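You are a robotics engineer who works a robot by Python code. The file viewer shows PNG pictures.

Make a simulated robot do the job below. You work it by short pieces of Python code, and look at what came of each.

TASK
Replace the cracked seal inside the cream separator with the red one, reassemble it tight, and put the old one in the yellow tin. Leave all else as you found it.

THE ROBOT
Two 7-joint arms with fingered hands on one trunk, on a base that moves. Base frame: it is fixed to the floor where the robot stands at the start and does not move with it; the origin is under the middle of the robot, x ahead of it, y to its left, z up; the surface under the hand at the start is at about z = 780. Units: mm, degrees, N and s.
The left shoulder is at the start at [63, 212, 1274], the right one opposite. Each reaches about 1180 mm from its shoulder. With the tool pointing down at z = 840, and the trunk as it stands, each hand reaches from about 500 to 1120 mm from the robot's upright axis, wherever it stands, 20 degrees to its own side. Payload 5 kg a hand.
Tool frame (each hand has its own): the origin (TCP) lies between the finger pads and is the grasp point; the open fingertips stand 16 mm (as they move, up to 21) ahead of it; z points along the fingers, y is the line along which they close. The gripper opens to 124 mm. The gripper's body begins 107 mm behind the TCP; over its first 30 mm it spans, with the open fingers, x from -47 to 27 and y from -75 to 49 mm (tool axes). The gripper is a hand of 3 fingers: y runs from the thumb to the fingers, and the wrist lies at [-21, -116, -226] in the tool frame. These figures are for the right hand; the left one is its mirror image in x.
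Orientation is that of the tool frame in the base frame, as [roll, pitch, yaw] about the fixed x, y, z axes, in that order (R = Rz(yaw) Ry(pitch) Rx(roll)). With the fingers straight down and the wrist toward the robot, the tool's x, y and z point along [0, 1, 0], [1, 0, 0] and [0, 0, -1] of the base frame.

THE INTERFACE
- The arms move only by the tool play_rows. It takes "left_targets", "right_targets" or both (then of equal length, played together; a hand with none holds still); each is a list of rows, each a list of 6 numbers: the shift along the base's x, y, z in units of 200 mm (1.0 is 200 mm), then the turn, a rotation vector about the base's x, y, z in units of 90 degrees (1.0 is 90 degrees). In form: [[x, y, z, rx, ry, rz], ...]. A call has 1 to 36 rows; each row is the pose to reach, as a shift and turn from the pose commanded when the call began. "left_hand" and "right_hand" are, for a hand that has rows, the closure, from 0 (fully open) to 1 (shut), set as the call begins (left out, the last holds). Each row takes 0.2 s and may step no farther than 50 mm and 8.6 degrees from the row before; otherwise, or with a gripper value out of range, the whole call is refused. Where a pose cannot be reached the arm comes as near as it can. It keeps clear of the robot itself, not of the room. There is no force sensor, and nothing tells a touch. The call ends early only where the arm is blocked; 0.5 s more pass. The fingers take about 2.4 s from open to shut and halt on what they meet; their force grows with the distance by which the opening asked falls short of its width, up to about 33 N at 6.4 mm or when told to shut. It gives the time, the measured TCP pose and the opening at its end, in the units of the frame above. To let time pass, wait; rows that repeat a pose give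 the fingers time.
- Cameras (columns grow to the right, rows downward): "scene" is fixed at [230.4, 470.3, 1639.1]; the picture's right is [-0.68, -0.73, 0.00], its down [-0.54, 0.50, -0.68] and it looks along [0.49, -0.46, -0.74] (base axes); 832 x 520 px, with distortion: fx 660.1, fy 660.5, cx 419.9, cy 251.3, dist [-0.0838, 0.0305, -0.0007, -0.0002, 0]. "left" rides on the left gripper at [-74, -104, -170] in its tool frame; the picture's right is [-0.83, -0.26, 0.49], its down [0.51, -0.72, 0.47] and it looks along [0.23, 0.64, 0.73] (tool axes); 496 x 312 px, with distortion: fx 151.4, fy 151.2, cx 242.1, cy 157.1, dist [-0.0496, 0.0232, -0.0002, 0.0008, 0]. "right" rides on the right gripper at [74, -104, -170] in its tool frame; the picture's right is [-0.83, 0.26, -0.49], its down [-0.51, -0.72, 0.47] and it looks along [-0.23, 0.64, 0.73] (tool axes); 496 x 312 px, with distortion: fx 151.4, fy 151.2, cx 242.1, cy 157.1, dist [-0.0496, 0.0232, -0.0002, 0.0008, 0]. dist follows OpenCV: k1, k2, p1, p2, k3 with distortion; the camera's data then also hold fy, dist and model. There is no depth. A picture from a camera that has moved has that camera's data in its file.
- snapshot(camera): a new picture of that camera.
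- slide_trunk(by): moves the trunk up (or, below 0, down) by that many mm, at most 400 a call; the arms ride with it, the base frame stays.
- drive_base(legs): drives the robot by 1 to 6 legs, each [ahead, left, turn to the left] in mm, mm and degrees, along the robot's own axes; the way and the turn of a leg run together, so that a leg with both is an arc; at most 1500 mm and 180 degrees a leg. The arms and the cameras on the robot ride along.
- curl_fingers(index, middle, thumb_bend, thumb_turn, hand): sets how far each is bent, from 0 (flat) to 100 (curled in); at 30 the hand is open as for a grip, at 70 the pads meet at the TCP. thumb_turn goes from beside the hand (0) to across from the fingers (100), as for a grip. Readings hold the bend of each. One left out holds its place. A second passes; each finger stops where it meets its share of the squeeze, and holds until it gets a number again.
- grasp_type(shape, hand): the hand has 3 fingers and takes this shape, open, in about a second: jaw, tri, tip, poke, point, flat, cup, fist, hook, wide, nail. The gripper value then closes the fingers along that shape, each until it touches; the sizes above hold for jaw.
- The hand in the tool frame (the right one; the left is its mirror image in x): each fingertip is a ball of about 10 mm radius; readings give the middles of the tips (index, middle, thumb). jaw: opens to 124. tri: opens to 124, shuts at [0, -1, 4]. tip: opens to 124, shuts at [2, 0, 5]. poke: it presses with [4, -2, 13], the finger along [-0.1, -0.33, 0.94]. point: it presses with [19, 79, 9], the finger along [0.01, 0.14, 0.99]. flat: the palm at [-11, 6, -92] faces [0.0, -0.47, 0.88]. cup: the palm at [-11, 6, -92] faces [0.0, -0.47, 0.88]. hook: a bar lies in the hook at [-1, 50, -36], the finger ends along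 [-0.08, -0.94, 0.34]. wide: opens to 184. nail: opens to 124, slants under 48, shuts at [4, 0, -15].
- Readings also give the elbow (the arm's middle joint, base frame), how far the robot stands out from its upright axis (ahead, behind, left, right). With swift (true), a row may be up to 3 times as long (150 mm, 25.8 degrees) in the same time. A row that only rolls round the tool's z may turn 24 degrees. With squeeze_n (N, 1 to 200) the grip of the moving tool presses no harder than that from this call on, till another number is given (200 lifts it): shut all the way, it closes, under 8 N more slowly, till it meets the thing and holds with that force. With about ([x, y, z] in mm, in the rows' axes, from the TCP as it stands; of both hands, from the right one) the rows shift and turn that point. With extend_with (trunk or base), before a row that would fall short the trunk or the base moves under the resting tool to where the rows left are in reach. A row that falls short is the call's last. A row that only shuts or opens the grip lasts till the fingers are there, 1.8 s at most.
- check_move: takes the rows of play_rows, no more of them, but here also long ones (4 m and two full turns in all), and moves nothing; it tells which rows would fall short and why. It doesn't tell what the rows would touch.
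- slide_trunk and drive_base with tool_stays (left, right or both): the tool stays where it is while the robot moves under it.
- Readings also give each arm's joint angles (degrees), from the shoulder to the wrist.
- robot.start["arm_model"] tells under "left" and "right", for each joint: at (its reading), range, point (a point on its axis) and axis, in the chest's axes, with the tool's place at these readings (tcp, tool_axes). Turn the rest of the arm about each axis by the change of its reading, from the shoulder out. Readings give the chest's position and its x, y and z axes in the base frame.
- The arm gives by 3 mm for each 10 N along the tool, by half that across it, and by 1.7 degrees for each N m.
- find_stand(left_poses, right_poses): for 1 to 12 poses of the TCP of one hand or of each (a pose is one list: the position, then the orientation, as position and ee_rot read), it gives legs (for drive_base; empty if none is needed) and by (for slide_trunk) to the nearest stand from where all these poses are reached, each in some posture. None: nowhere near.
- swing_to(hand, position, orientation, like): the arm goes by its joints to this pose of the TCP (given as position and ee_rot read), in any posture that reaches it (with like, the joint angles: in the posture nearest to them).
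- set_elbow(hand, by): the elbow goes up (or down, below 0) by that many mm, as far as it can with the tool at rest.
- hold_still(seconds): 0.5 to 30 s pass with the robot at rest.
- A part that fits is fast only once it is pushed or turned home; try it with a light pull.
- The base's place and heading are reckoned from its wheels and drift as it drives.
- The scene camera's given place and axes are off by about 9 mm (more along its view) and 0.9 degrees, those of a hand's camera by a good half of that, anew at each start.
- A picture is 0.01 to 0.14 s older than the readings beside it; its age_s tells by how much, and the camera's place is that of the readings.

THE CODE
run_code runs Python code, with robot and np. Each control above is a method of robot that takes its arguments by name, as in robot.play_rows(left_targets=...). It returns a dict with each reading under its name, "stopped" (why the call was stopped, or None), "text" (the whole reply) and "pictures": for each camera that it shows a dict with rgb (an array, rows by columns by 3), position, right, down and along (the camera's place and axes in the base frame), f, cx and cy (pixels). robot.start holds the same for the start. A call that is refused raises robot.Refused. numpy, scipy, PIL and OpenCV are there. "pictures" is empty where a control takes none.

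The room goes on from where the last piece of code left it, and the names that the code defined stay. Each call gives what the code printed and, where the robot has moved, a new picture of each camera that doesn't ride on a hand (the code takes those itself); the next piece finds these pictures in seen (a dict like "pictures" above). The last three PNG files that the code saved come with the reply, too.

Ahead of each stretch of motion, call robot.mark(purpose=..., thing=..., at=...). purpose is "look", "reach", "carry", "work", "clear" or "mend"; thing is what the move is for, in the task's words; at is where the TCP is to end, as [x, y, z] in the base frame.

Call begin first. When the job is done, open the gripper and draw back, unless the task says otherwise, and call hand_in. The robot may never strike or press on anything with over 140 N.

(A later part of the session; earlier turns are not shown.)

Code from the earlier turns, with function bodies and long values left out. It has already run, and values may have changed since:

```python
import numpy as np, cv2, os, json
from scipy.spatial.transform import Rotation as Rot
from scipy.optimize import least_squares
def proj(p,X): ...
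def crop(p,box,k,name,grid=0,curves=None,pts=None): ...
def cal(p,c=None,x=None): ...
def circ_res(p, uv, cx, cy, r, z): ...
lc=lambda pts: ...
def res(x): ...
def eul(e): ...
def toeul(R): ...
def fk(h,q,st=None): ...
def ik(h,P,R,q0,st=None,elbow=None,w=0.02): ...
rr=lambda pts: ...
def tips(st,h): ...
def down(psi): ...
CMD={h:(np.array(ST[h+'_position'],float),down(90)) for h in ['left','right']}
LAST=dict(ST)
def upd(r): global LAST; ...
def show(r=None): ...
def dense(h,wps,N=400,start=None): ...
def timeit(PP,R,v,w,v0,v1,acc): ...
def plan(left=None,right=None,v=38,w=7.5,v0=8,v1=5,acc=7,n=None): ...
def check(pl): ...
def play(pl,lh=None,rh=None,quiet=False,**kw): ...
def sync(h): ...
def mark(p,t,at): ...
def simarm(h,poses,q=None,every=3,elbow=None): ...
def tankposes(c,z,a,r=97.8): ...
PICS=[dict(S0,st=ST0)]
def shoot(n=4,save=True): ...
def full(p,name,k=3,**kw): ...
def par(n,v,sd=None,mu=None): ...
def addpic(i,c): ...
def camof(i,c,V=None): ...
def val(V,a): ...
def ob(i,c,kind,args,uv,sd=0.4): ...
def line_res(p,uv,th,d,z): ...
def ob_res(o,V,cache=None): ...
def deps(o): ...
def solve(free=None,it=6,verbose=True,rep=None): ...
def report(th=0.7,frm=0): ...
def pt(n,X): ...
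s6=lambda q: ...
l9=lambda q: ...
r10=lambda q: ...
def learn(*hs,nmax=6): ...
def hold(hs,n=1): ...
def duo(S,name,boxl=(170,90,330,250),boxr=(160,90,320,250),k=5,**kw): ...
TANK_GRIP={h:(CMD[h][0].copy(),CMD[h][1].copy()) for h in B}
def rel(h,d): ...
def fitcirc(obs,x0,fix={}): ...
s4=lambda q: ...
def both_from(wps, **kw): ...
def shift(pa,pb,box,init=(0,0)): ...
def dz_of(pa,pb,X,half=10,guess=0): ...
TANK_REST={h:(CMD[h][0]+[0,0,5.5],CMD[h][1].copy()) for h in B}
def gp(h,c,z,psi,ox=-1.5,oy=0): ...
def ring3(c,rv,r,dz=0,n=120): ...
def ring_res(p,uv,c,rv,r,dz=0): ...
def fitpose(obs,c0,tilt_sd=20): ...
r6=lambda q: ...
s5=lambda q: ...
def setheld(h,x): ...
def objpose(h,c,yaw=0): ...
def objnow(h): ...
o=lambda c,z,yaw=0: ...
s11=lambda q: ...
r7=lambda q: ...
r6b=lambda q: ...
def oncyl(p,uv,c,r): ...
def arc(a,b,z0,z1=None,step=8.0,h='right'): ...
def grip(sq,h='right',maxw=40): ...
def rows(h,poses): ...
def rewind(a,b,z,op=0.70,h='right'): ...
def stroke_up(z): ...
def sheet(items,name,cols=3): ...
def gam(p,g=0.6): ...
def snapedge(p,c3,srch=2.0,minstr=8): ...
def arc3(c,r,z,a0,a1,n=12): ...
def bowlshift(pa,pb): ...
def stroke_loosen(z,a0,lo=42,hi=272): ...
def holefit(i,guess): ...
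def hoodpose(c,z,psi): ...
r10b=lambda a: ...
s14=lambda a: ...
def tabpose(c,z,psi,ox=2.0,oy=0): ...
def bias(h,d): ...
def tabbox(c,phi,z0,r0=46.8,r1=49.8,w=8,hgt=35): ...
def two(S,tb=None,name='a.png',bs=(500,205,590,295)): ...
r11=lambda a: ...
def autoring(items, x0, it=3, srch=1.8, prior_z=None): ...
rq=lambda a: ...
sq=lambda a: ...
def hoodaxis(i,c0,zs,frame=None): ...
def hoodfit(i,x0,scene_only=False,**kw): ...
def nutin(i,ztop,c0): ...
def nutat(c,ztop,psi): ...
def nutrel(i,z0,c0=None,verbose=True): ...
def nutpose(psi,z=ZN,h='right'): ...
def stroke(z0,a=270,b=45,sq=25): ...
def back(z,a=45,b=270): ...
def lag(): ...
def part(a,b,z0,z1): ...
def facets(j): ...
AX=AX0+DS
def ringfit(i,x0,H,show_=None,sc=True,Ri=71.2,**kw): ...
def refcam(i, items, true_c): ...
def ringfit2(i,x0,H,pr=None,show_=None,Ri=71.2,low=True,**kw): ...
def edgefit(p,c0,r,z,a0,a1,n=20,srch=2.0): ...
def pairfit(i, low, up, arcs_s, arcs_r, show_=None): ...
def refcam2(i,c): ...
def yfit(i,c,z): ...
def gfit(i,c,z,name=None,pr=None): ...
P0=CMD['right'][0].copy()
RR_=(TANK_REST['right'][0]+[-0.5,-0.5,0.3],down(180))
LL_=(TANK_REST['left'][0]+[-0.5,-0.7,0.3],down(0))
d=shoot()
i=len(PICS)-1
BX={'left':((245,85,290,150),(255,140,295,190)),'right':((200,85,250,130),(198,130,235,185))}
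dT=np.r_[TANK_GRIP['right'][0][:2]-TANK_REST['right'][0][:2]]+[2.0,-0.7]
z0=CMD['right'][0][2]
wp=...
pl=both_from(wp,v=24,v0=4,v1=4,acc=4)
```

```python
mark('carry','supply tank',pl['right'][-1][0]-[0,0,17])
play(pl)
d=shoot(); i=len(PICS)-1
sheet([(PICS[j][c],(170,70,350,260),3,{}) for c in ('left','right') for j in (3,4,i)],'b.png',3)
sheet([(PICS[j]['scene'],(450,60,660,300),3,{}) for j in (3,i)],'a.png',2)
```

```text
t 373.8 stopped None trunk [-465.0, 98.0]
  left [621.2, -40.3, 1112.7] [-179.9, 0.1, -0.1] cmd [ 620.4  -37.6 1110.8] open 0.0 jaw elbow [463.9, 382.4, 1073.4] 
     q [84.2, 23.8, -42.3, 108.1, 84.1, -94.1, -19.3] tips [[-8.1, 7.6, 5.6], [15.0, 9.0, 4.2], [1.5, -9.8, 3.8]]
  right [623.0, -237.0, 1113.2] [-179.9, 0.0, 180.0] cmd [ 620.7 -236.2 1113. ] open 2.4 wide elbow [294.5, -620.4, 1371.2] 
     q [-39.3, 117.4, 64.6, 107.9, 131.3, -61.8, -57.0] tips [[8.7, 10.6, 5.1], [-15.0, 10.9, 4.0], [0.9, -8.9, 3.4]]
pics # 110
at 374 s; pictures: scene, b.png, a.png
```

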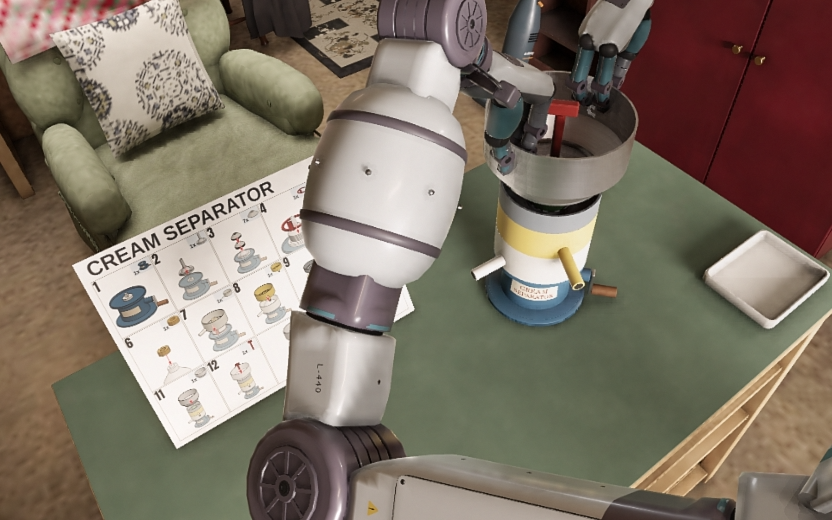

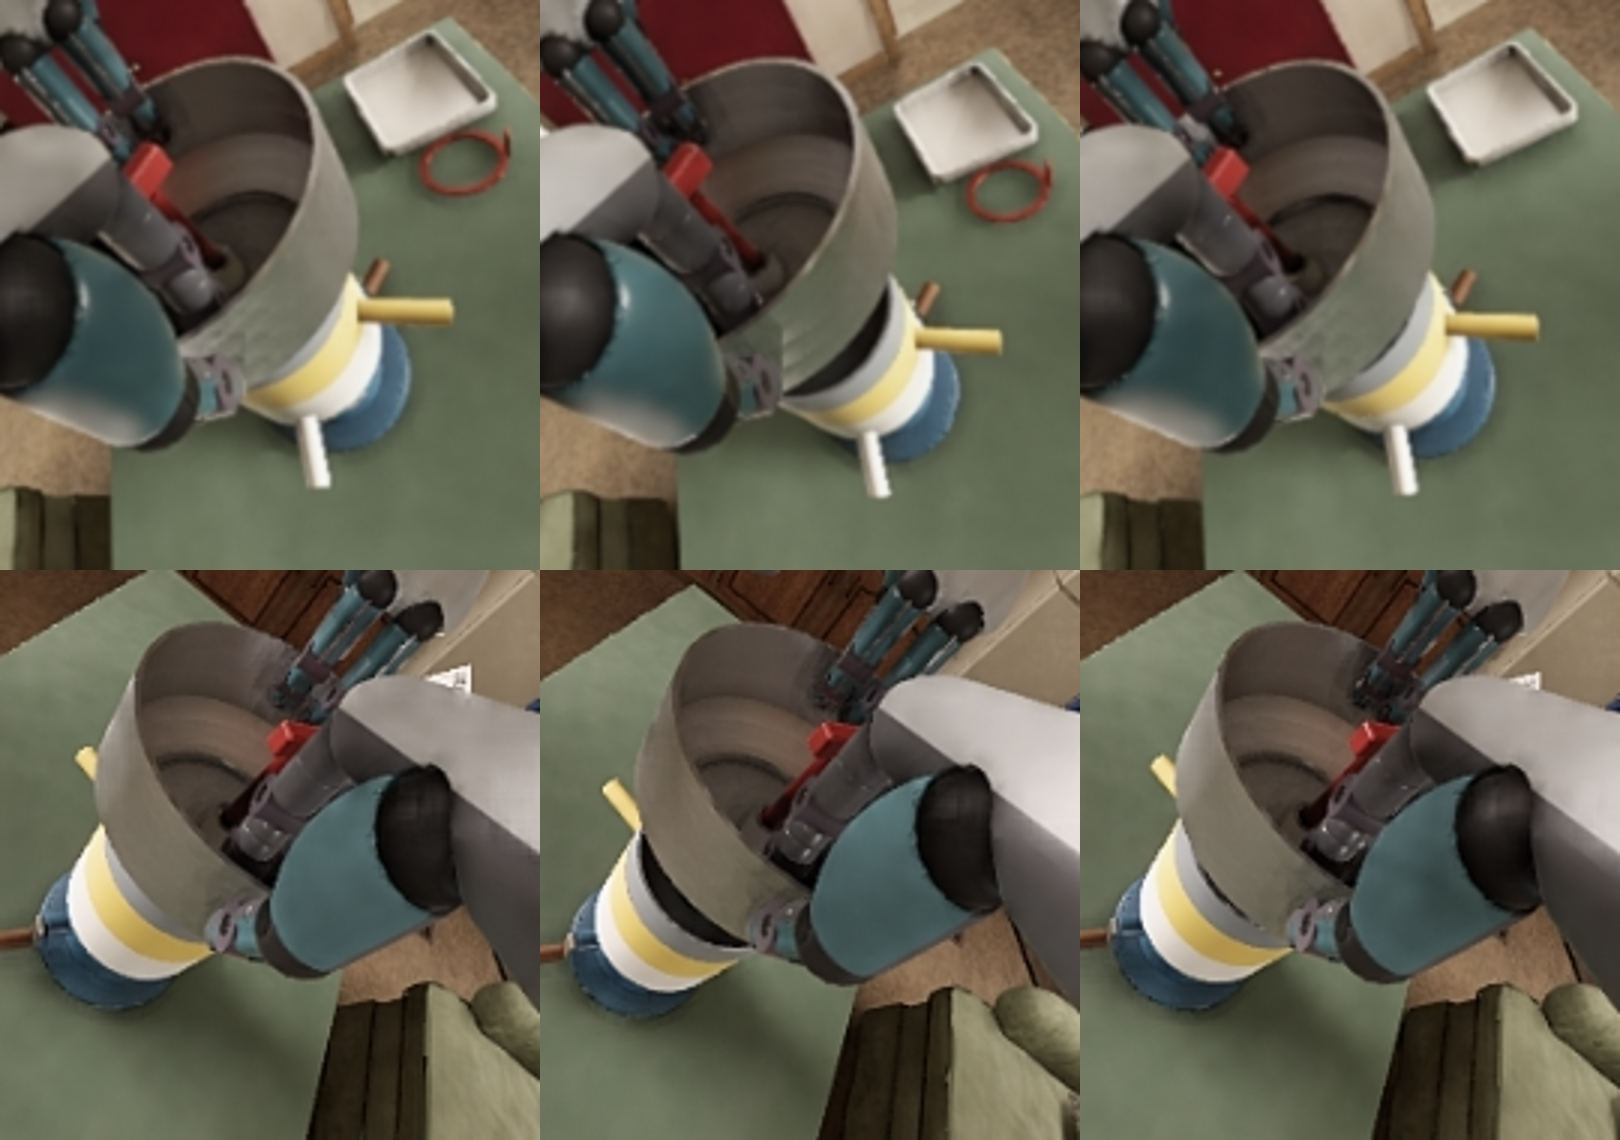

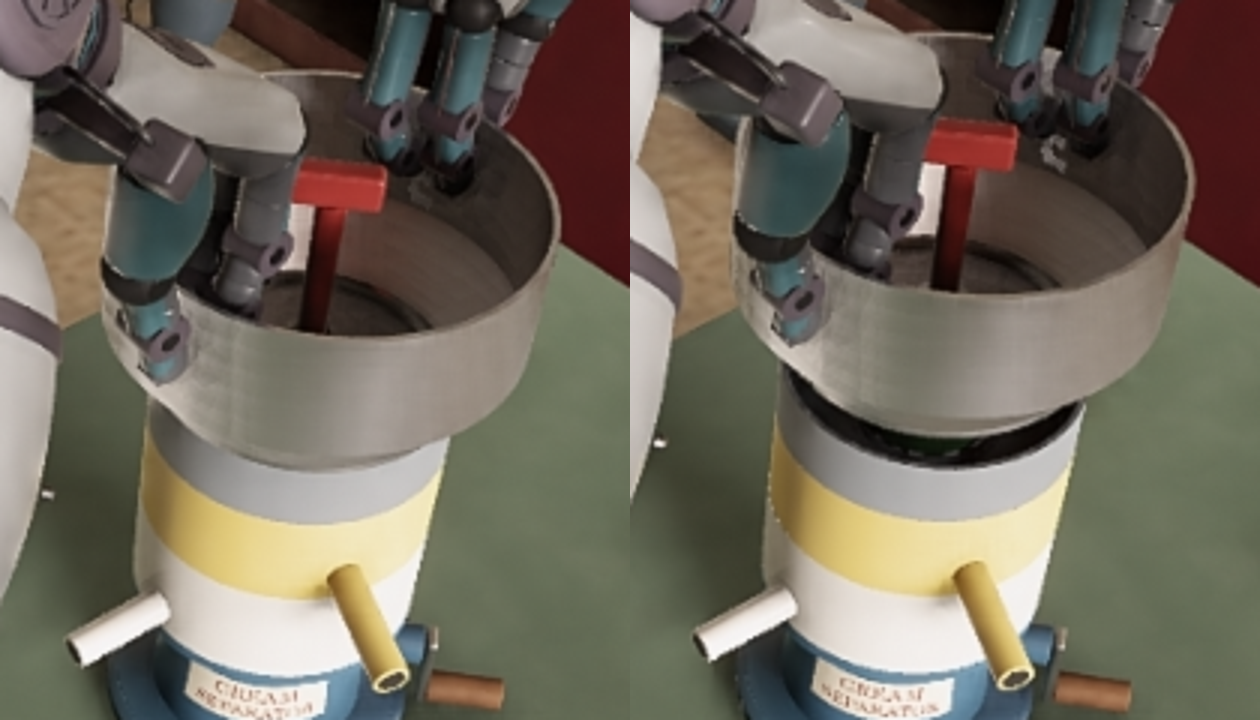

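```python
def stackcam(i,cam,cy,cg):
    p=cal(PICS[i][cam]); dd=np.zeros(3)
    a=np.degrees(np.arctan2(p['position'][1]-cy[1],p['position'][0]-cy[0]))
    items=[(cy,935.1),(cg,986.3)]
    for _ in range(3):
        q=dict(p); q['position']=np.array(p['position'])+dd
        obs=[(snapedge(q,arc3(c,74,z,a-45,a+45,20),srch=1.6),c,z) for c,z in items]
        def f(x):
            q=dict(p); q['position']=np.array(p['position'])+x
            return np.concatenate([circ_res(q,uv,*c,74,z) for uv,c,z in obs if len(uv)]+[x*0.3])
        s_=least_squares(f,dd,loss='cauchy',f_scale=.4); dd=s_.x
    q=dict(p); q['position']=np.array(p['position'])+dd
    print('  ',i,cam,'corr',dd.round(1),'med',np.median(np.abs(s_.fun)).round(2)); return q
def tfit(i,cy,cg,z,name=None):
    ps=cal(PICS[i]['scene']); pl_=stackcam(i,'left',cy,cg); pr=stackcam(i,'right',cy,cg)
    it=[(ps,97.2,0,135,200),(ps,99.9,0,215,250),(pl_,97.2,0,115,185),(pl_,99.9,0,205,250),(pr,97.2,0,-5,-65),(pr,99.9,0,15,60)]
    az=lambda p:np.degrees(np.arctan2(p['position'][1]-cg[1],p['position'][0]-cg[0]))
    print('   az',[round(az(p)) for p in (ps,pl_,pr)])
    x=autoring(it,[*cg,z,0,0],srch=2.0)
    Rr=Rot.from_rotvec(np.radians([x[3],x[4],0])).as_matrix(); print('   bottom rel. grey',((x[:3]+Rr@[0,0,-103])[:2]-cg).round(1),'rim rel',(x[:2]-cg).round(1))
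    if name:
        cur=lambda p:[arc3([0,0],r,dz,a0,a1,20)@Rr.T+x[:3] for qq,r,dz,a0,a1 in it if qq is p]+[arc3(cy,74,935.1,az(p)-45,az(p)+45,20),arc3(cg,74,986.3,az(p)-45,az(p)+45,20)]
        sheet([(ps,(475,60,655,270),3,dict(curves=cur(ps))),(pl_,(170,65,350,245),3,dict(curves=cur(pl_))),(pr,(160,65,340,245),3,dict(curves=cur(pr)))],name,3)
    return x
ps=cal(d['scene']); X=np.r_[AX,1000]; J=np.array([proj(ps,X+e)[0]-proj(ps,X)[0] for e in ([1,0,0],[0,1,0])]).T
dg=np.linalg.solve(J,[-0.41,-0.98]); dy=np.linalg.solve(J,[-0.6,-1.05]); print(dg,dy)
C0=np.array([618.5,-135.6])
x3=tfit(3,C0,C0,1120.6,'a.png'); x110=tfit(110,C0+dy,C0+dg,1138,'b.png')
```

```text
[ 1.77142059 -1.23755406] [ 2.06325764 -1.15871607]
   3 left corr [ 1.  -0.6  0.2] med 0.1
   3 right corr [-0.  -0.5 -0.4] med 0.09
   az [123, 110, -110]
pose [ 6.1900e+02 -1.3530e+02  1.1198e+03 -3.0000e-01  4.0000e-01] sd [0.3 0.5 0.5 0.3 0.4] n 35 med 0.19 [-0.08, 0.18, 0.04, -0.15, 1.88]
   bottom rel. grey [-0.2 -0.2] rim rel [0.5 0.3]
   110 left corr [ 0.6 -0.3  0.2] med 0.1
   110 right corr [ 0.9 -1.5 -0.8] med 0.1
   az [123, 110, -109]
pose [ 6.2310e+02 -1.3720e+02  1.1389e+03 -4.0000e-01  4.0000e-01] sd [0.3 0.5 0.5 0.3 0.4] n 35 med 0.14 [-0.02, 0.21, 0.01, -0.19, 1.96]
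   bottom rel. grey [ 2.1 -1.2] rim rel [ 2.8 -0.4]
at 374 s; pictures: a.png, b.png
```

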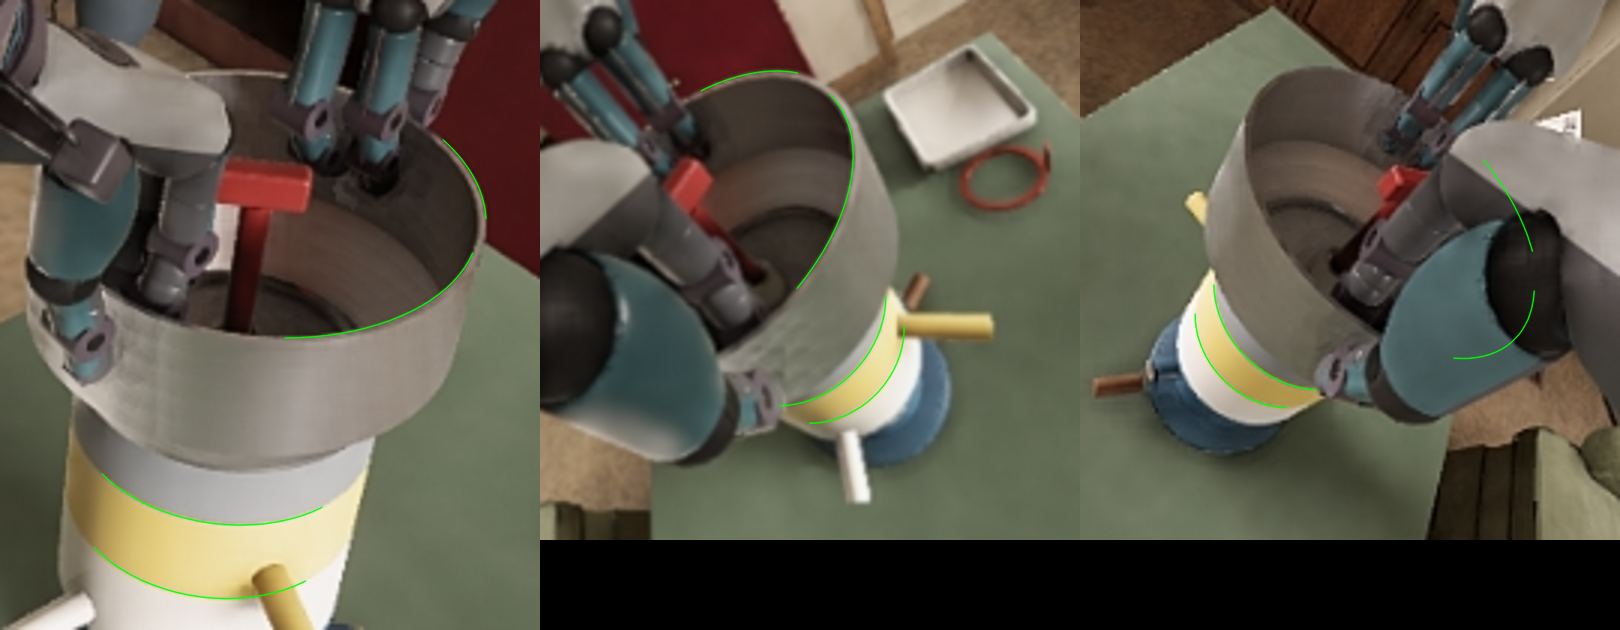

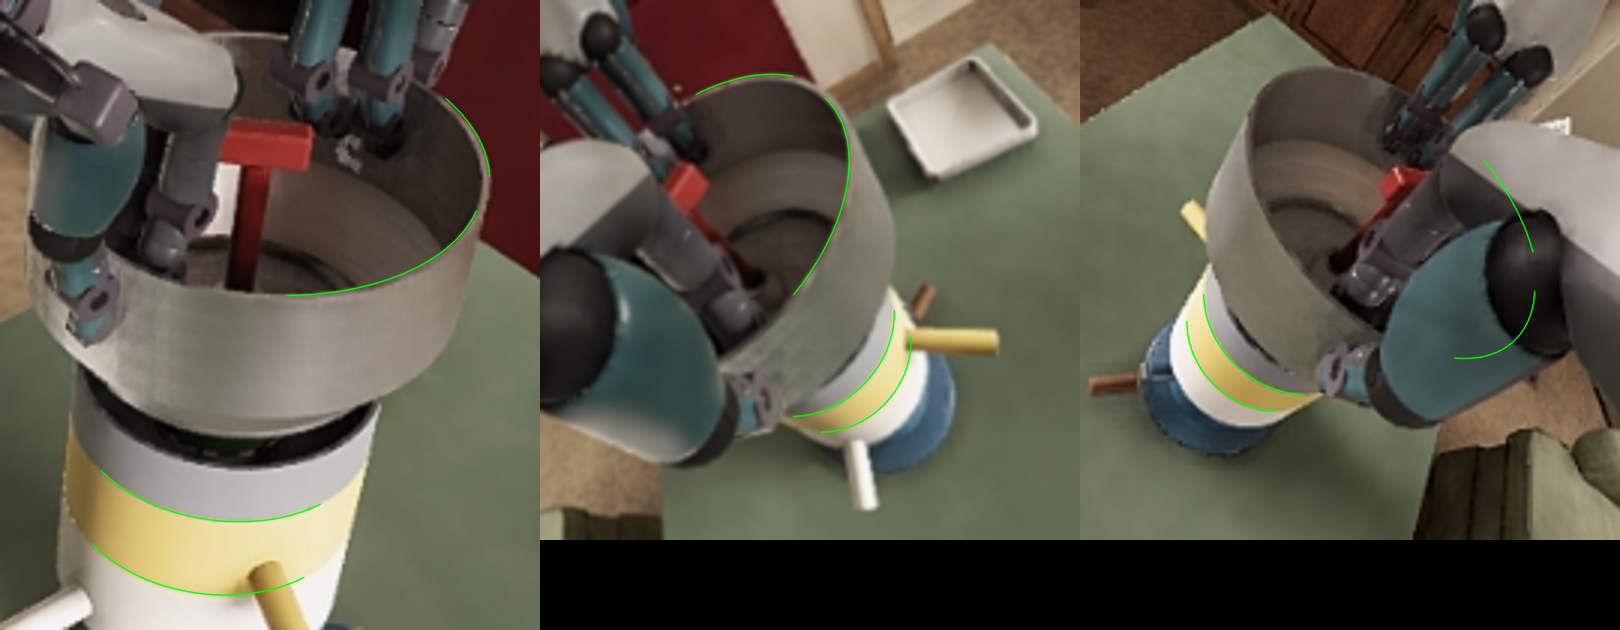

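```python
def tfit(i,cy,cg,z,name=None):
    ps=cal(PICS[i]['scene']); pl_=stackcam(i,'left',cy,cg); pr=stackcam(i,'right',cy,cg)
    it=[(ps,97.2,0,125,200),(ps,99.9,0,215,250),(pl_,97.2,0,115,185),(pl_,99.9,0,205,250),(pr,97.2,0,180,245),(pr,99.9,0,110,160)]
    az=lambda p:np.degrees(np.arctan2(p['position'][1]-cg[1],p['position'][0]-cg[0]))
    x=autoring(it,[*cg,z,0,0],srch=2.0)
    Rr=Rot.from_rotvec(np.radians([x[3],x[4],0])).as_matrix(); print('   bottom rel. grey',((x[:3]+Rr@[0,0,-103])[:2]-cg).round(1),'rim rel',(x[:2]-cg).round(1))
    if name:
        cur=lambda p:[arc3([0,0],r,dz,a0,a1,20)@Rr.T+x[:3] for qq,r,dz,a0,a1 in it if qq is p]+[arc3(cy,74,935.1,az(p)-45,az(p)+45,20),arc3(cg,74,986.3,az(p)-45,az(p)+45,20)]
        sheet([(ps,(475,60,655,270),3,dict(curves=cur(ps))),(pl_,(170,65,350,245),3,dict(curves=cur(pl_))),(pr,(160,65,340,245),3,dict(curves=cur(pr)))],name,3)
    return x
x2=tfit(2,C0,C0,1120.6);x3=tfit(3,C0,C0,1120.6,'a.png'); x110=tfit(110,C0+dy,C0+dg,1138,'b.png')
```

```text
2 left corr [-0.3  0.  -0.2] med 0.1
   2 right corr [-0.1 -0.5 -0.4] med 0.1
pose [ 6.1890e+02 -1.3480e+02  1.1208e+03 -3.0000e-01 -3.0000e-01] sd [0.2 0.3 0.8 0.2 0.7] n 40 med 0.16 [0.05, 0.01, -0.08, -0.09, -1.9, 0.21]
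   bottom rel. grey [0.9 0.2] rim rel [0.4 0.8]
   3 left corr [ 1.  -0.6  0.2] med 0.1
   3 right corr [-0.  -0.5 -0.4] med 0.09
pose [ 6.1910e+02 -1.3550e+02  1.1201e+03 -2.0000e-01 -1.0000e-01] sd [0.2 0.3 0.9 0.2 0.7] n 43 med 0.19 [0.1, 0.18, -0.09, -0.3, -1.89, 0.03]
   bottom rel. grey [ 0.8 -0.4] rim rel [0.6 0.1]
   110 left corr [ 0.6 -0.3  0.2] med 0.1
   110 right corr [ 0.9 -1.5 -0.8] med 0.1
pose [ 6.2310e+02 -1.3750e+02  1.1392e+03 -2.0000e-01 -1.0000e-01] sd [0.3 0.4 1.1 0.3 0.9] n 49 med 0.28 [0.17, 0.15, -0.04, -0.41, -1.57, -0.13]
   bottom rel. grey [ 3. -1.] rim rel [ 2.8 -0.7]
at 374 s; pictures: a.png, b.png
```

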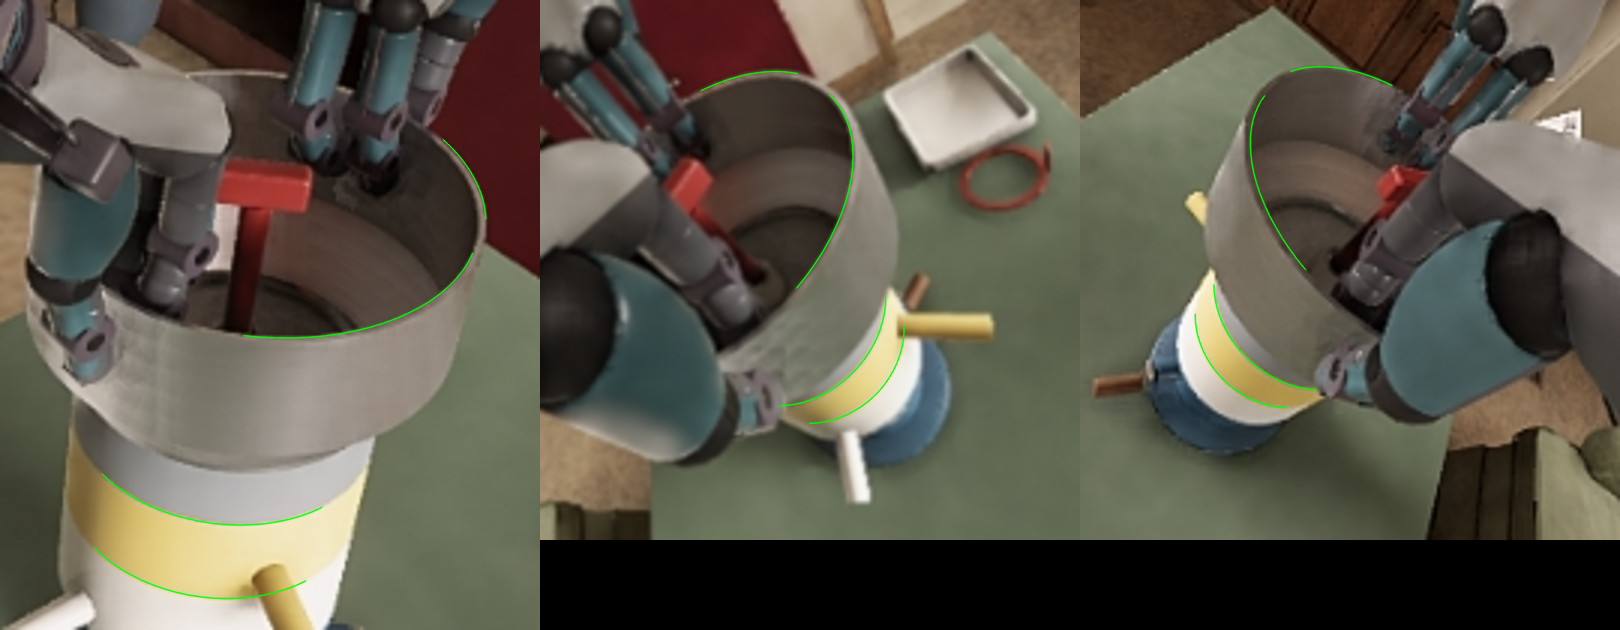

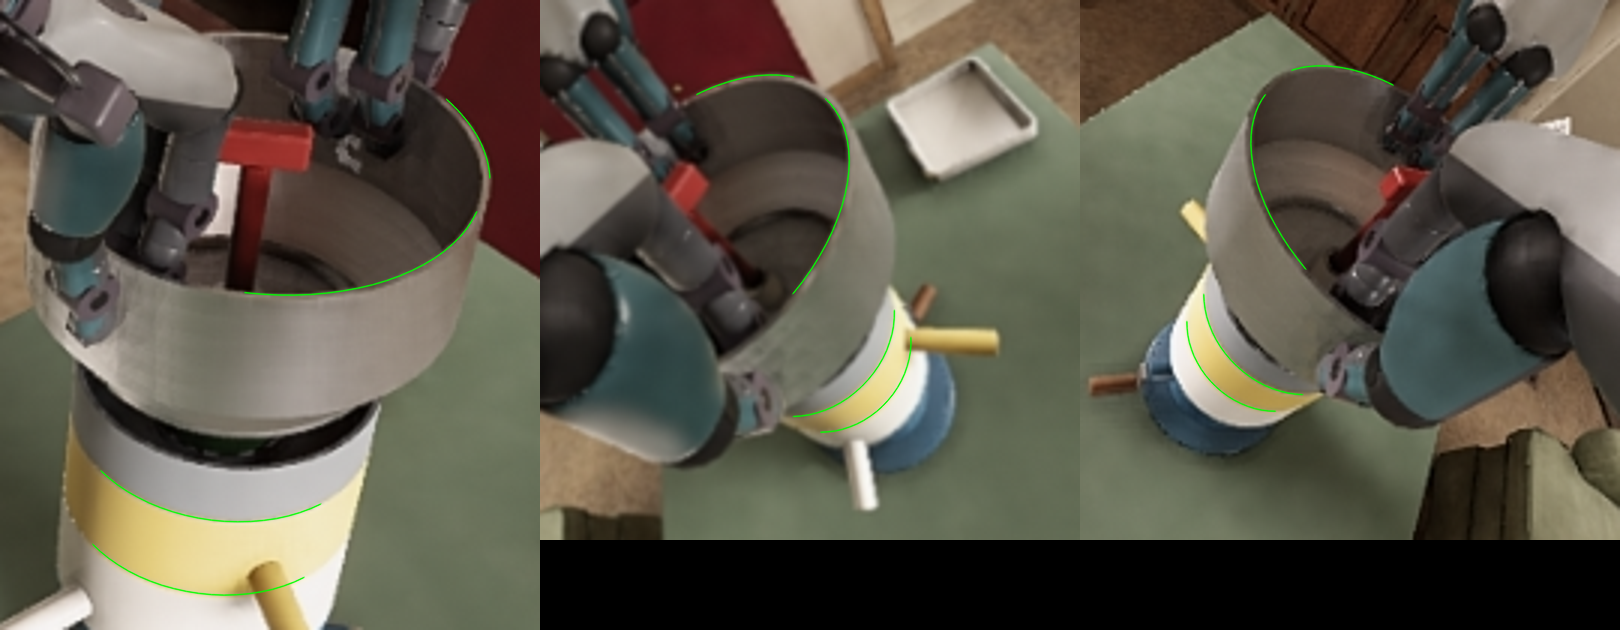

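```python
pl=both_from([[-2.3,1.0,-7],[-2.3,1.0,-19.3]],v=4.5,v0=3,v1=2,acc=2)
play(pl)
d=shoot(); i=len(PICS)-1
x=tfit(i,C0+dy,C0+dg,1120.6,'b.png')
print('vs seated',[shift(PICS[3]['scene'],d['scene'],b)[0].round(2) for b in ((600,100,645,170),(545,150,610,185),(545,108,582,135),(520,200,590,232),(552,240,588,284),(468,252,510,284))])
sheet([(PICS[j]['scene'],(460,70,660,300),4,{}) for j in (3,i)],'a.png',2)
```

```text
t 375.1 stopped None trunk [-465.0, 98.0]
  left [618.4, -36.8, 1093.0] [180.0, 0.0, -0.1] cmd [ 618.1  -36.6 1091.5] open 0.0 jaw elbow [456.5, 387.8, 1061.0] 
     q [82.4, 24.5, -42.7, 108.8, 83.1, -93.0, -20.2] tips [[-8.1, 7.6, 5.6], [15.0, 9.0, 4.2], [1.5, -9.8, 3.8]]
  right [619.0, -235.0, 1093.8] [-179.9, 0.0, 180.0] cmd [ 618.4 -235.2 1093.7] open 2.5 wide elbow [296.3, -622.0, 1366.2] 
     q [-40.4, 117.2, 63.7, 108.7, 130.4, -60.0, -57.4] tips [[9.2, 8.3, 5.1], [-15.0, 10.9, 4.0], [0.9, -8.9, 3.4]]
pics # 111
   111 left corr [ 1.4 -1.1  0.5] med 0.11
   111 right corr [-0.8 -1.4 -0.7] med 0.1
pose [ 6.206e+02 -1.357e+02  1.121e+03 -4.000e-01 -6.000e-01] sd [0.2 0.4 0.9 0.2 0.7] n 39 med 0.18 [-0.04, 0.22, 0.05, -0.25, 0.08]
   bottom rel. grey [1.4 0.4] rim rel [0.3 1.1]
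vs seated [array([-0.59, -0.42]), array([-0.41, -0.53]), array([-0.44, -0.28]), array([-0.66, -0.67]), array([-1.45, -0.37]), array([-1.06, -1.63])]
at 375 s; pictures: scene, b.png, a.png
```

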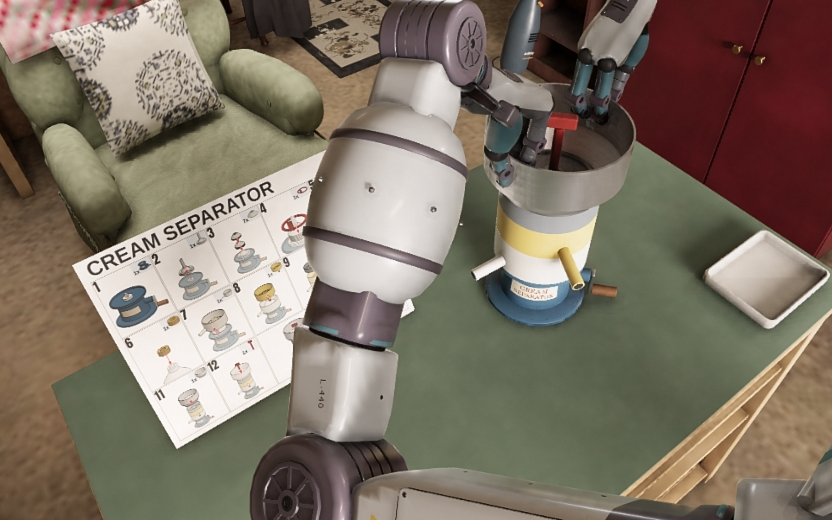

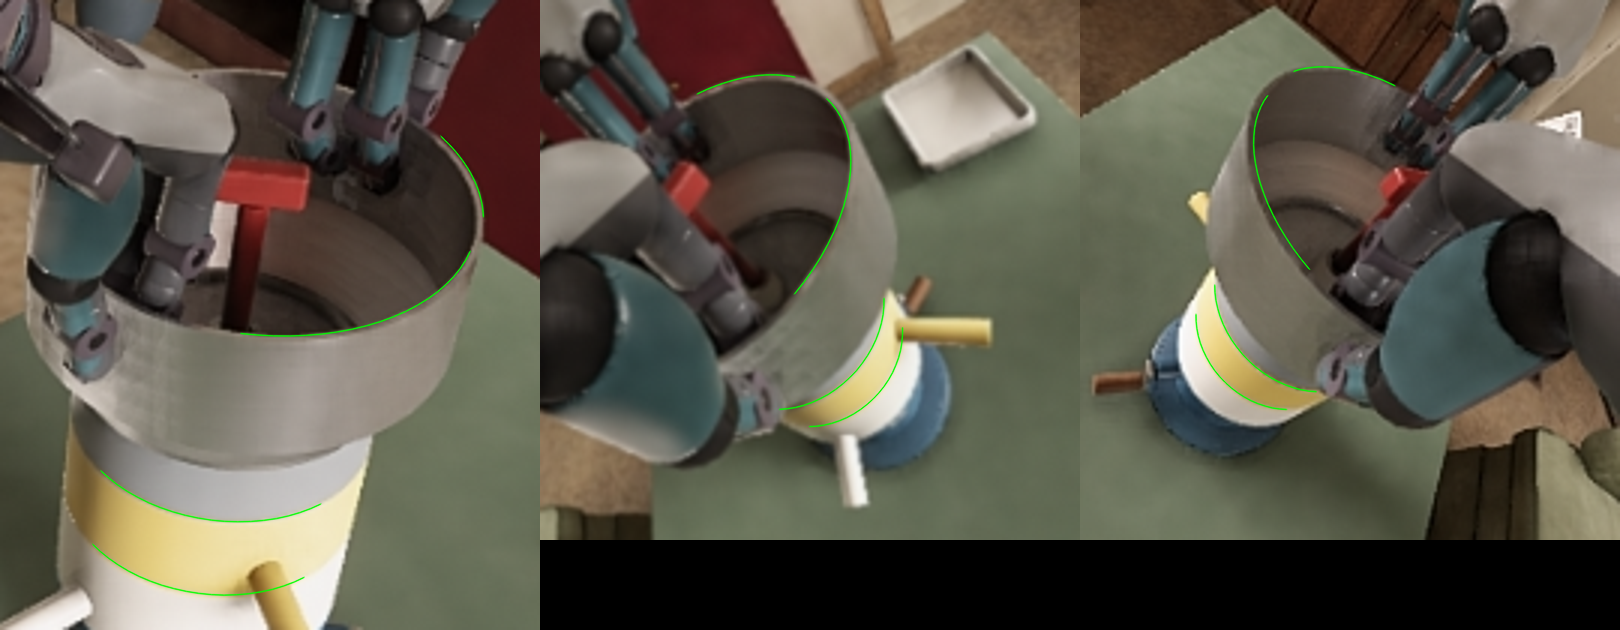

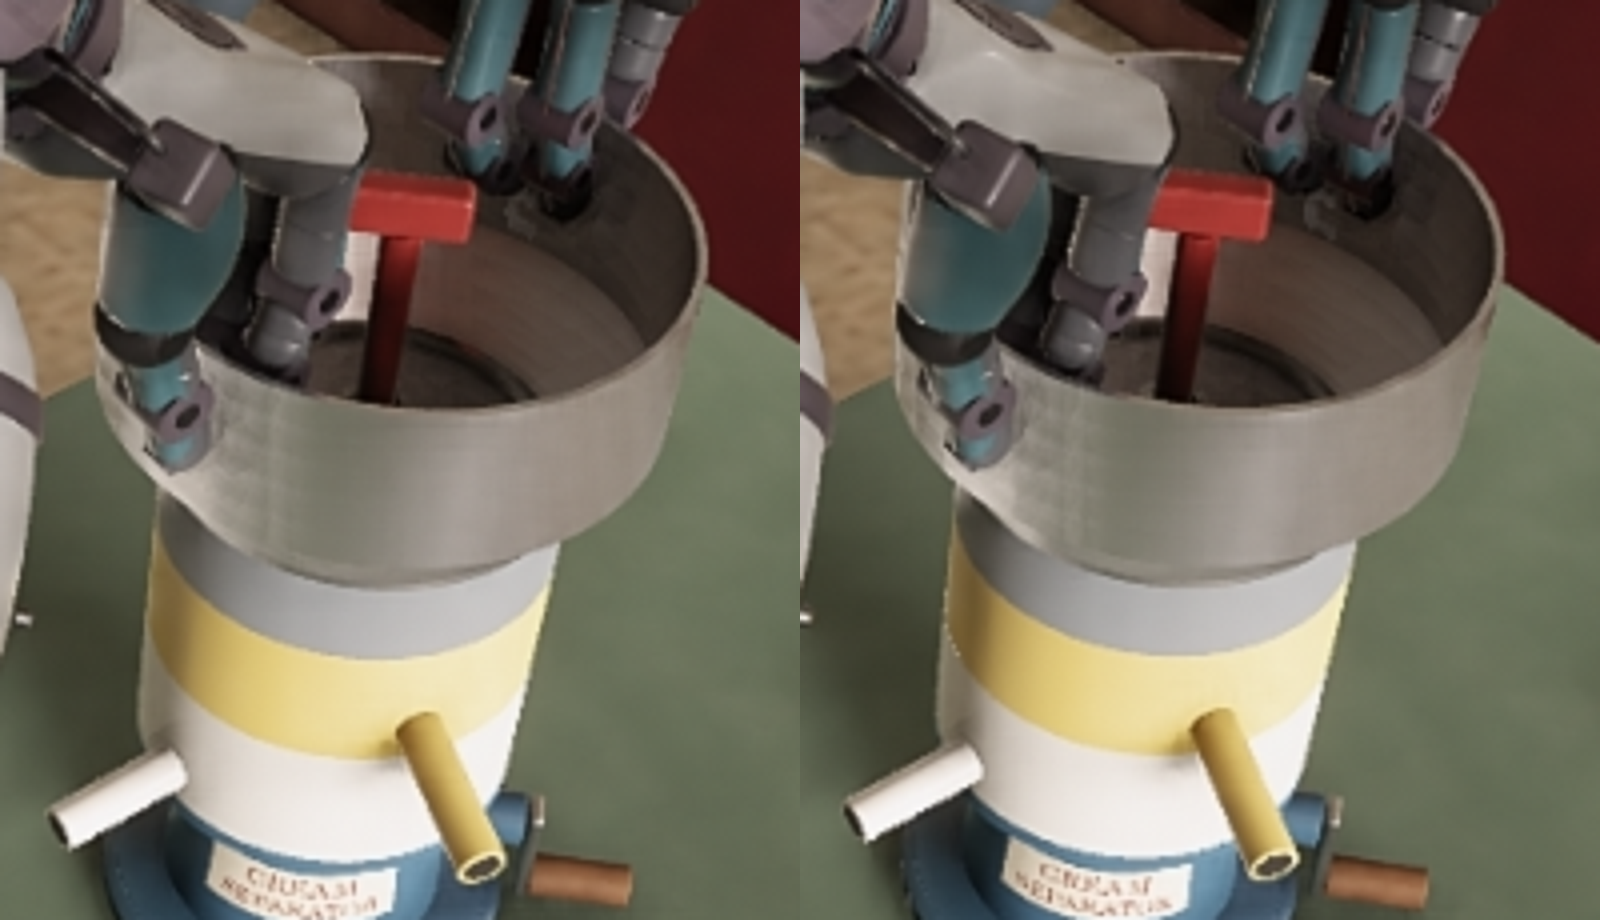

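```python
PL,PR=CMD['left'][0].copy(),CMD['right'][0].copy()
up={'left':[(PL+[0,0,z],down(0)) for z in (8,22,42,62)],'right':[(PR+[0,0,z],down(180)) for z in (8,22,42,62)]}
save={h:CMD[h] for h in CMD}
for h in up: CMD[h]=up[h][-1]
out=plan(left=[(PL+[-25,50,78],0),(np.array([490,215,1140.]),0)],right=[(PR+[-25,-50,78],180),(np.array([490,-420,1140.]),180)],v=30,v0=16,v1=5,acc=6)
for h in save: CMD[h]=save[h]
allp={h:up[h]+out[h] for h in up}
if check(allp):
    mark('clear','supply tank',out['right'][-1][0])
    play(hold(['left','right']),lh=0.6,rh=0.73,quiet=True); print(LAST['left_opening'],LAST['right_opening'])
    if min(LAST['left_opening'],LAST['right_opening'])>30:
        play(up,quiet=True)
        play(out,lh=0,rh=0.25)
        d=shoot(8); i=len(PICS)-1
        sheet([(PICS[j]['scene'],(440,50,700,340),3,{}) for j in (0,i)],'a.png',2)
        sheet([(d[c],(0,0,496,312),2,{}) for c in ('left','right')],'b.png',1)
```

```text
16 rows: every row is in reach
49.6 48.1
t 381.1 stopped None trunk [-465.0, 98.0]
  left [489.7, 213.2, 1139.9] [180.0, -0.2, -0.2] cmd [ 490.  215. 1140.] open 120.7 jaw elbow [280.5, 603.0, 1103.6] 
     q [69.3, 56.5, -21.1, 127.4, 107.4, -94.4, -27.2] tips [[-8.9, 68.7, 4.9], [16.2, 70.8, 4.9], [0.3, -71.6, 1.8]]
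  right [489.2, -419.3, 1140.4] [-179.9, 0.1, -179.9] cmd [ 490. -420. 1140.] open 137.8 wide elbow [101.5, -690.1, 1284.8] 
     q [-28.6, 90.7, 64.1, 114.4, 128.3, -83.3, -63.6] tips [[7.9, 78.1, -1.5], [-16.8, 78.2, 1.1], [0.0, -79.9, -1.6]]
pics # 112
at 381 s; pictures: scene, a.png, b.png
```

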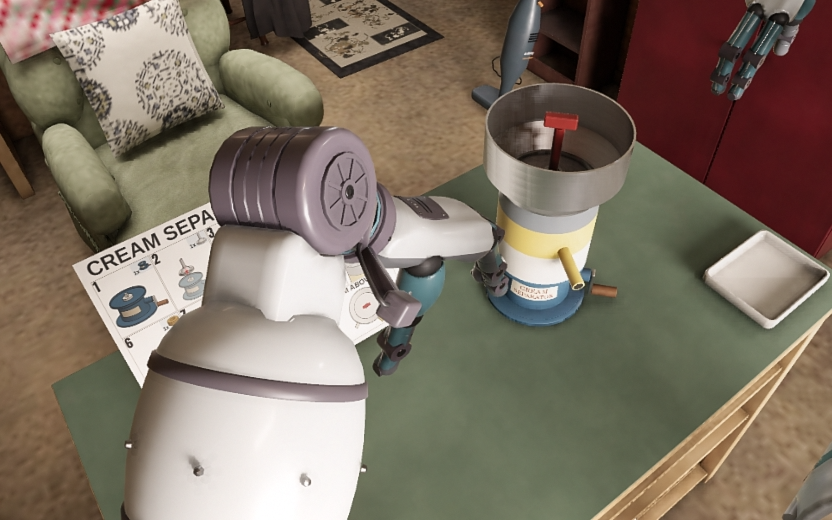

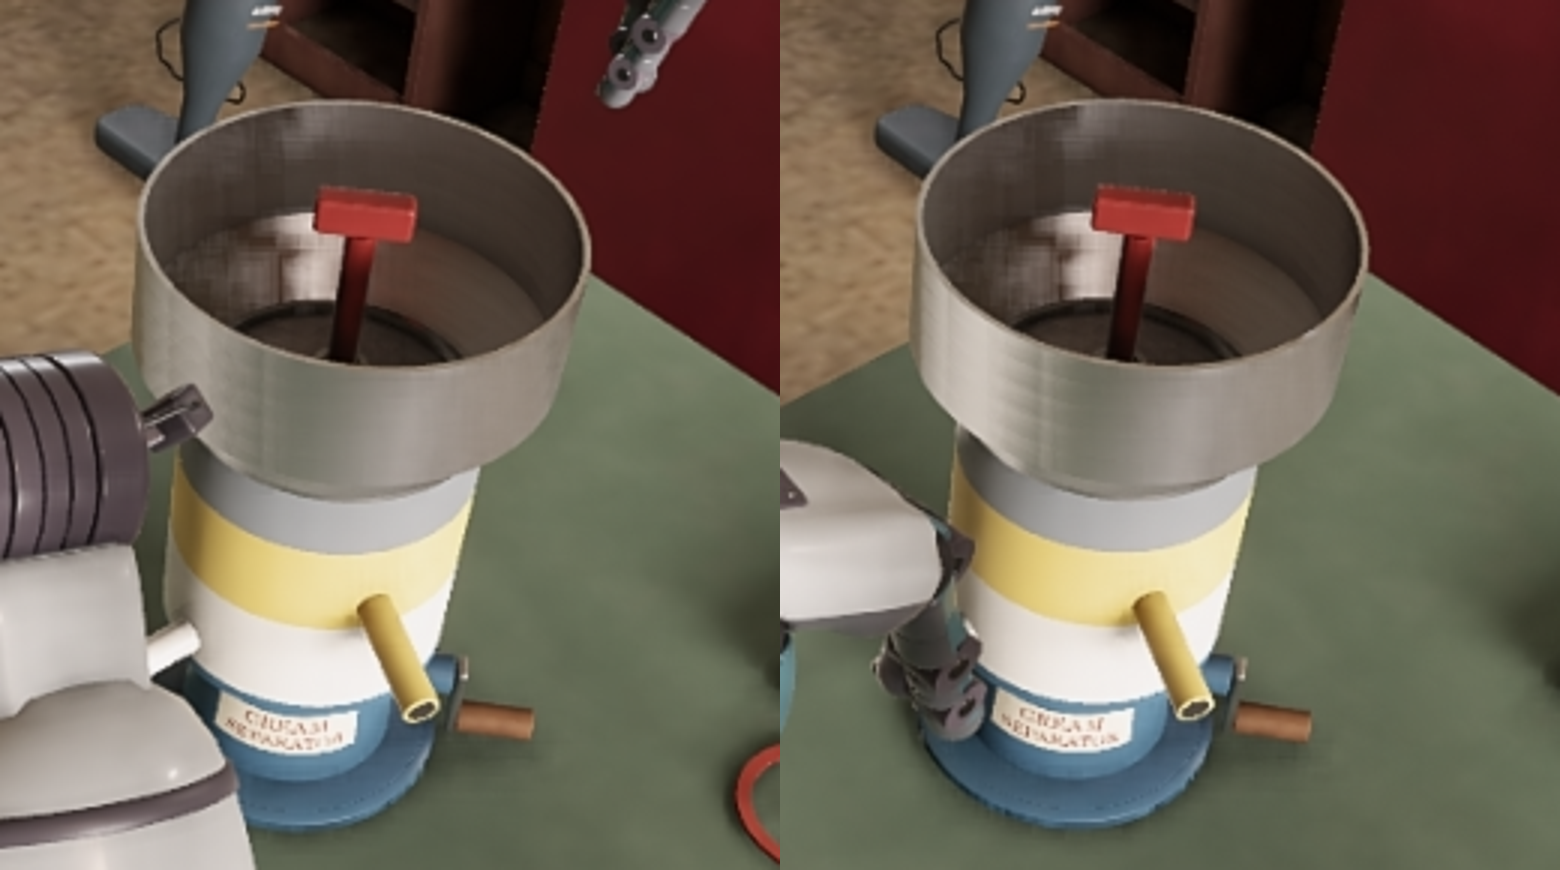

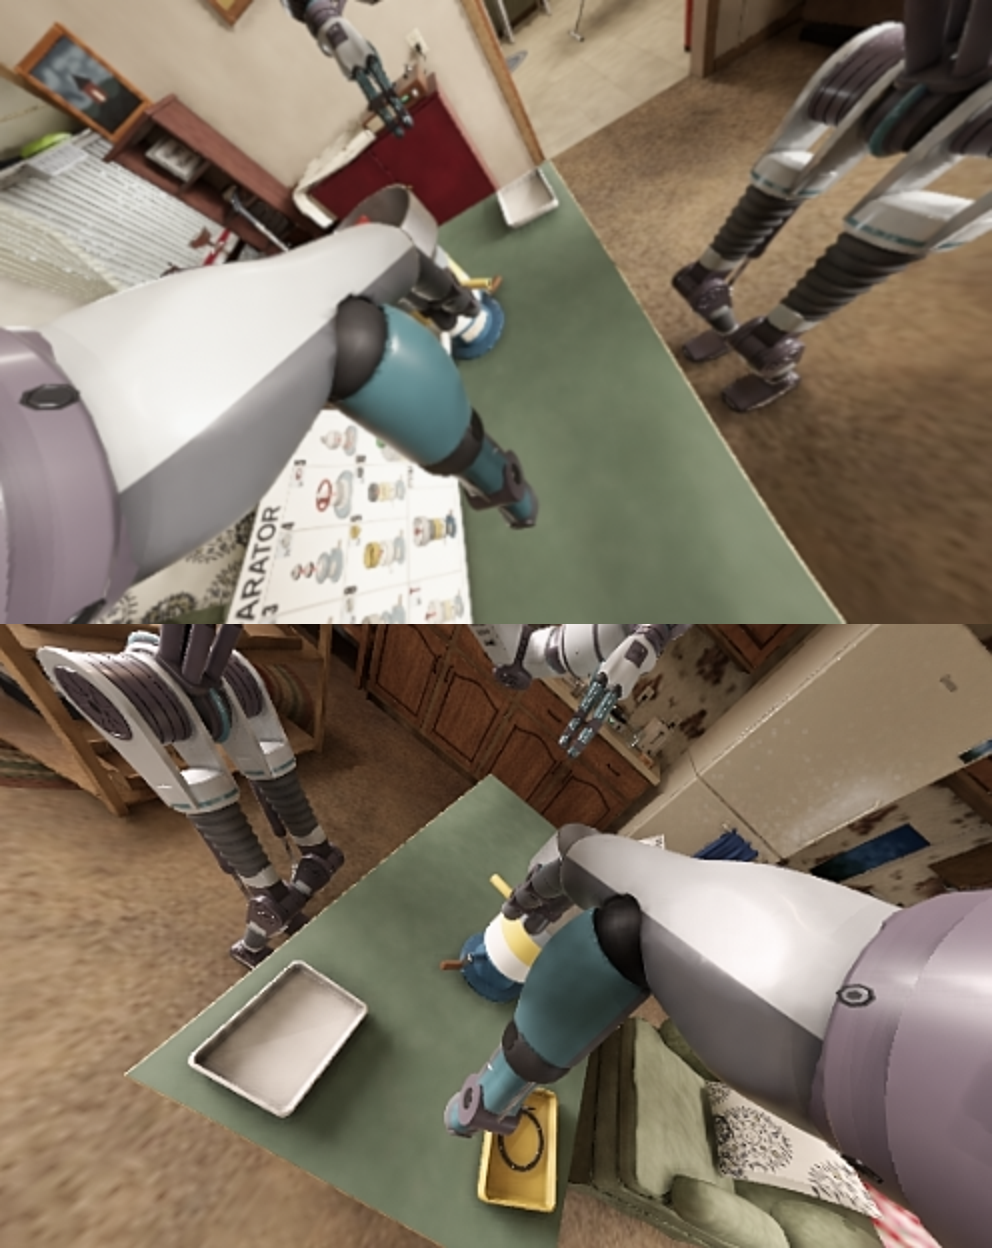

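```python
a,b=PICS[0]['scene'],PICS[112]['scene']
for nm,bx in (('tank R',(600,95,642,165)),('tank L',(480,100,520,160)),('plug',(540,108,584,135)),('grey/yellow',(520,212,590,236)),('yellow spout',(552,240,588,290)),('label',(515,283,560,302)),('crank',(588,280,622,300)),('tray',(700,235,790,300))):
    print(nm,shift(a,b,bx))
print('card',shift(PICS[9]['scene'],b,(76,240,170,340)))
print('tin',shift(PICS[9]['scene'],PICS[106]['scene'],(606,140,632,172)))
crop(PICS[112]['right'],(215,215,305,305),9,'a.png')
```

```text
tank R (array([-0.79385209, -0.54404887]), np.float32(0.99677896))
tank L (array([-0.96658208, -0.34655963]), np.float32(0.96769834))
plug (array([-0.70506125, -0.53896397]), np.float32(0.9938465))
grey/yellow (array([-0.52805298, -0.62428812]), np.float32(0.9976698))
yellow spout (array([-1.53609382, -0.53815078]), np.float32(0.99017286))
label (array([-1.23575287, -0.87021214]), np.float32(0.9895026))
crank (array([-0.91108806,  0.53580727]), np.float32(0.98968714))
tray (array([ 0.08204797, -0.01665848]), np.float32(0.99681085))
card (array([-0.02139169, -0.00483997]), np.float32(0.9806811))
tin (array([ 0.48821556, -0.50828537]), np.float32(0.9625213))
at 381 s; pictures: a.png
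```

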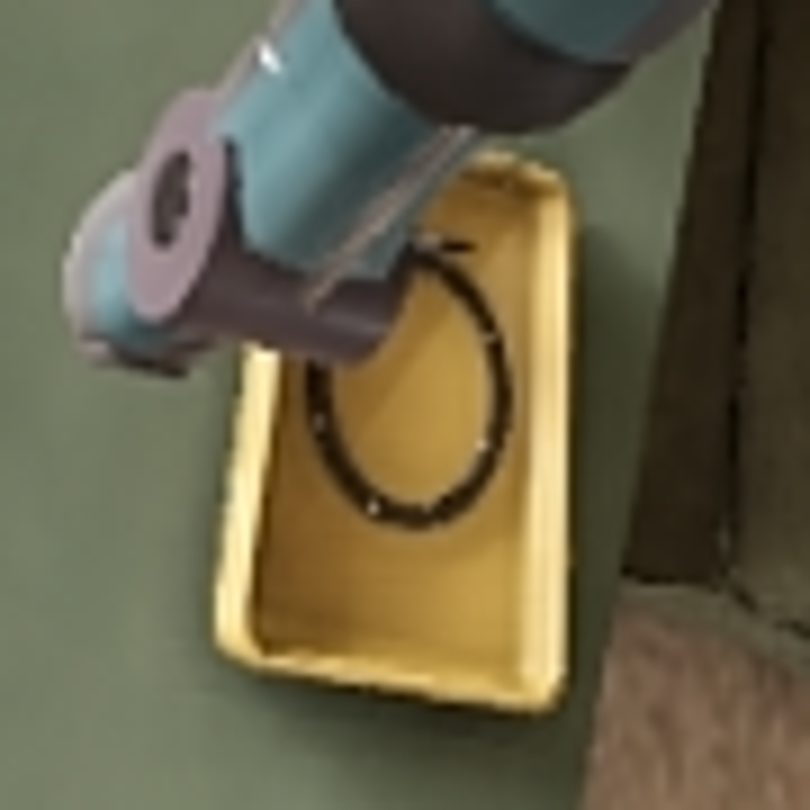

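Request:
hand_in()

```text
Handed in.
```

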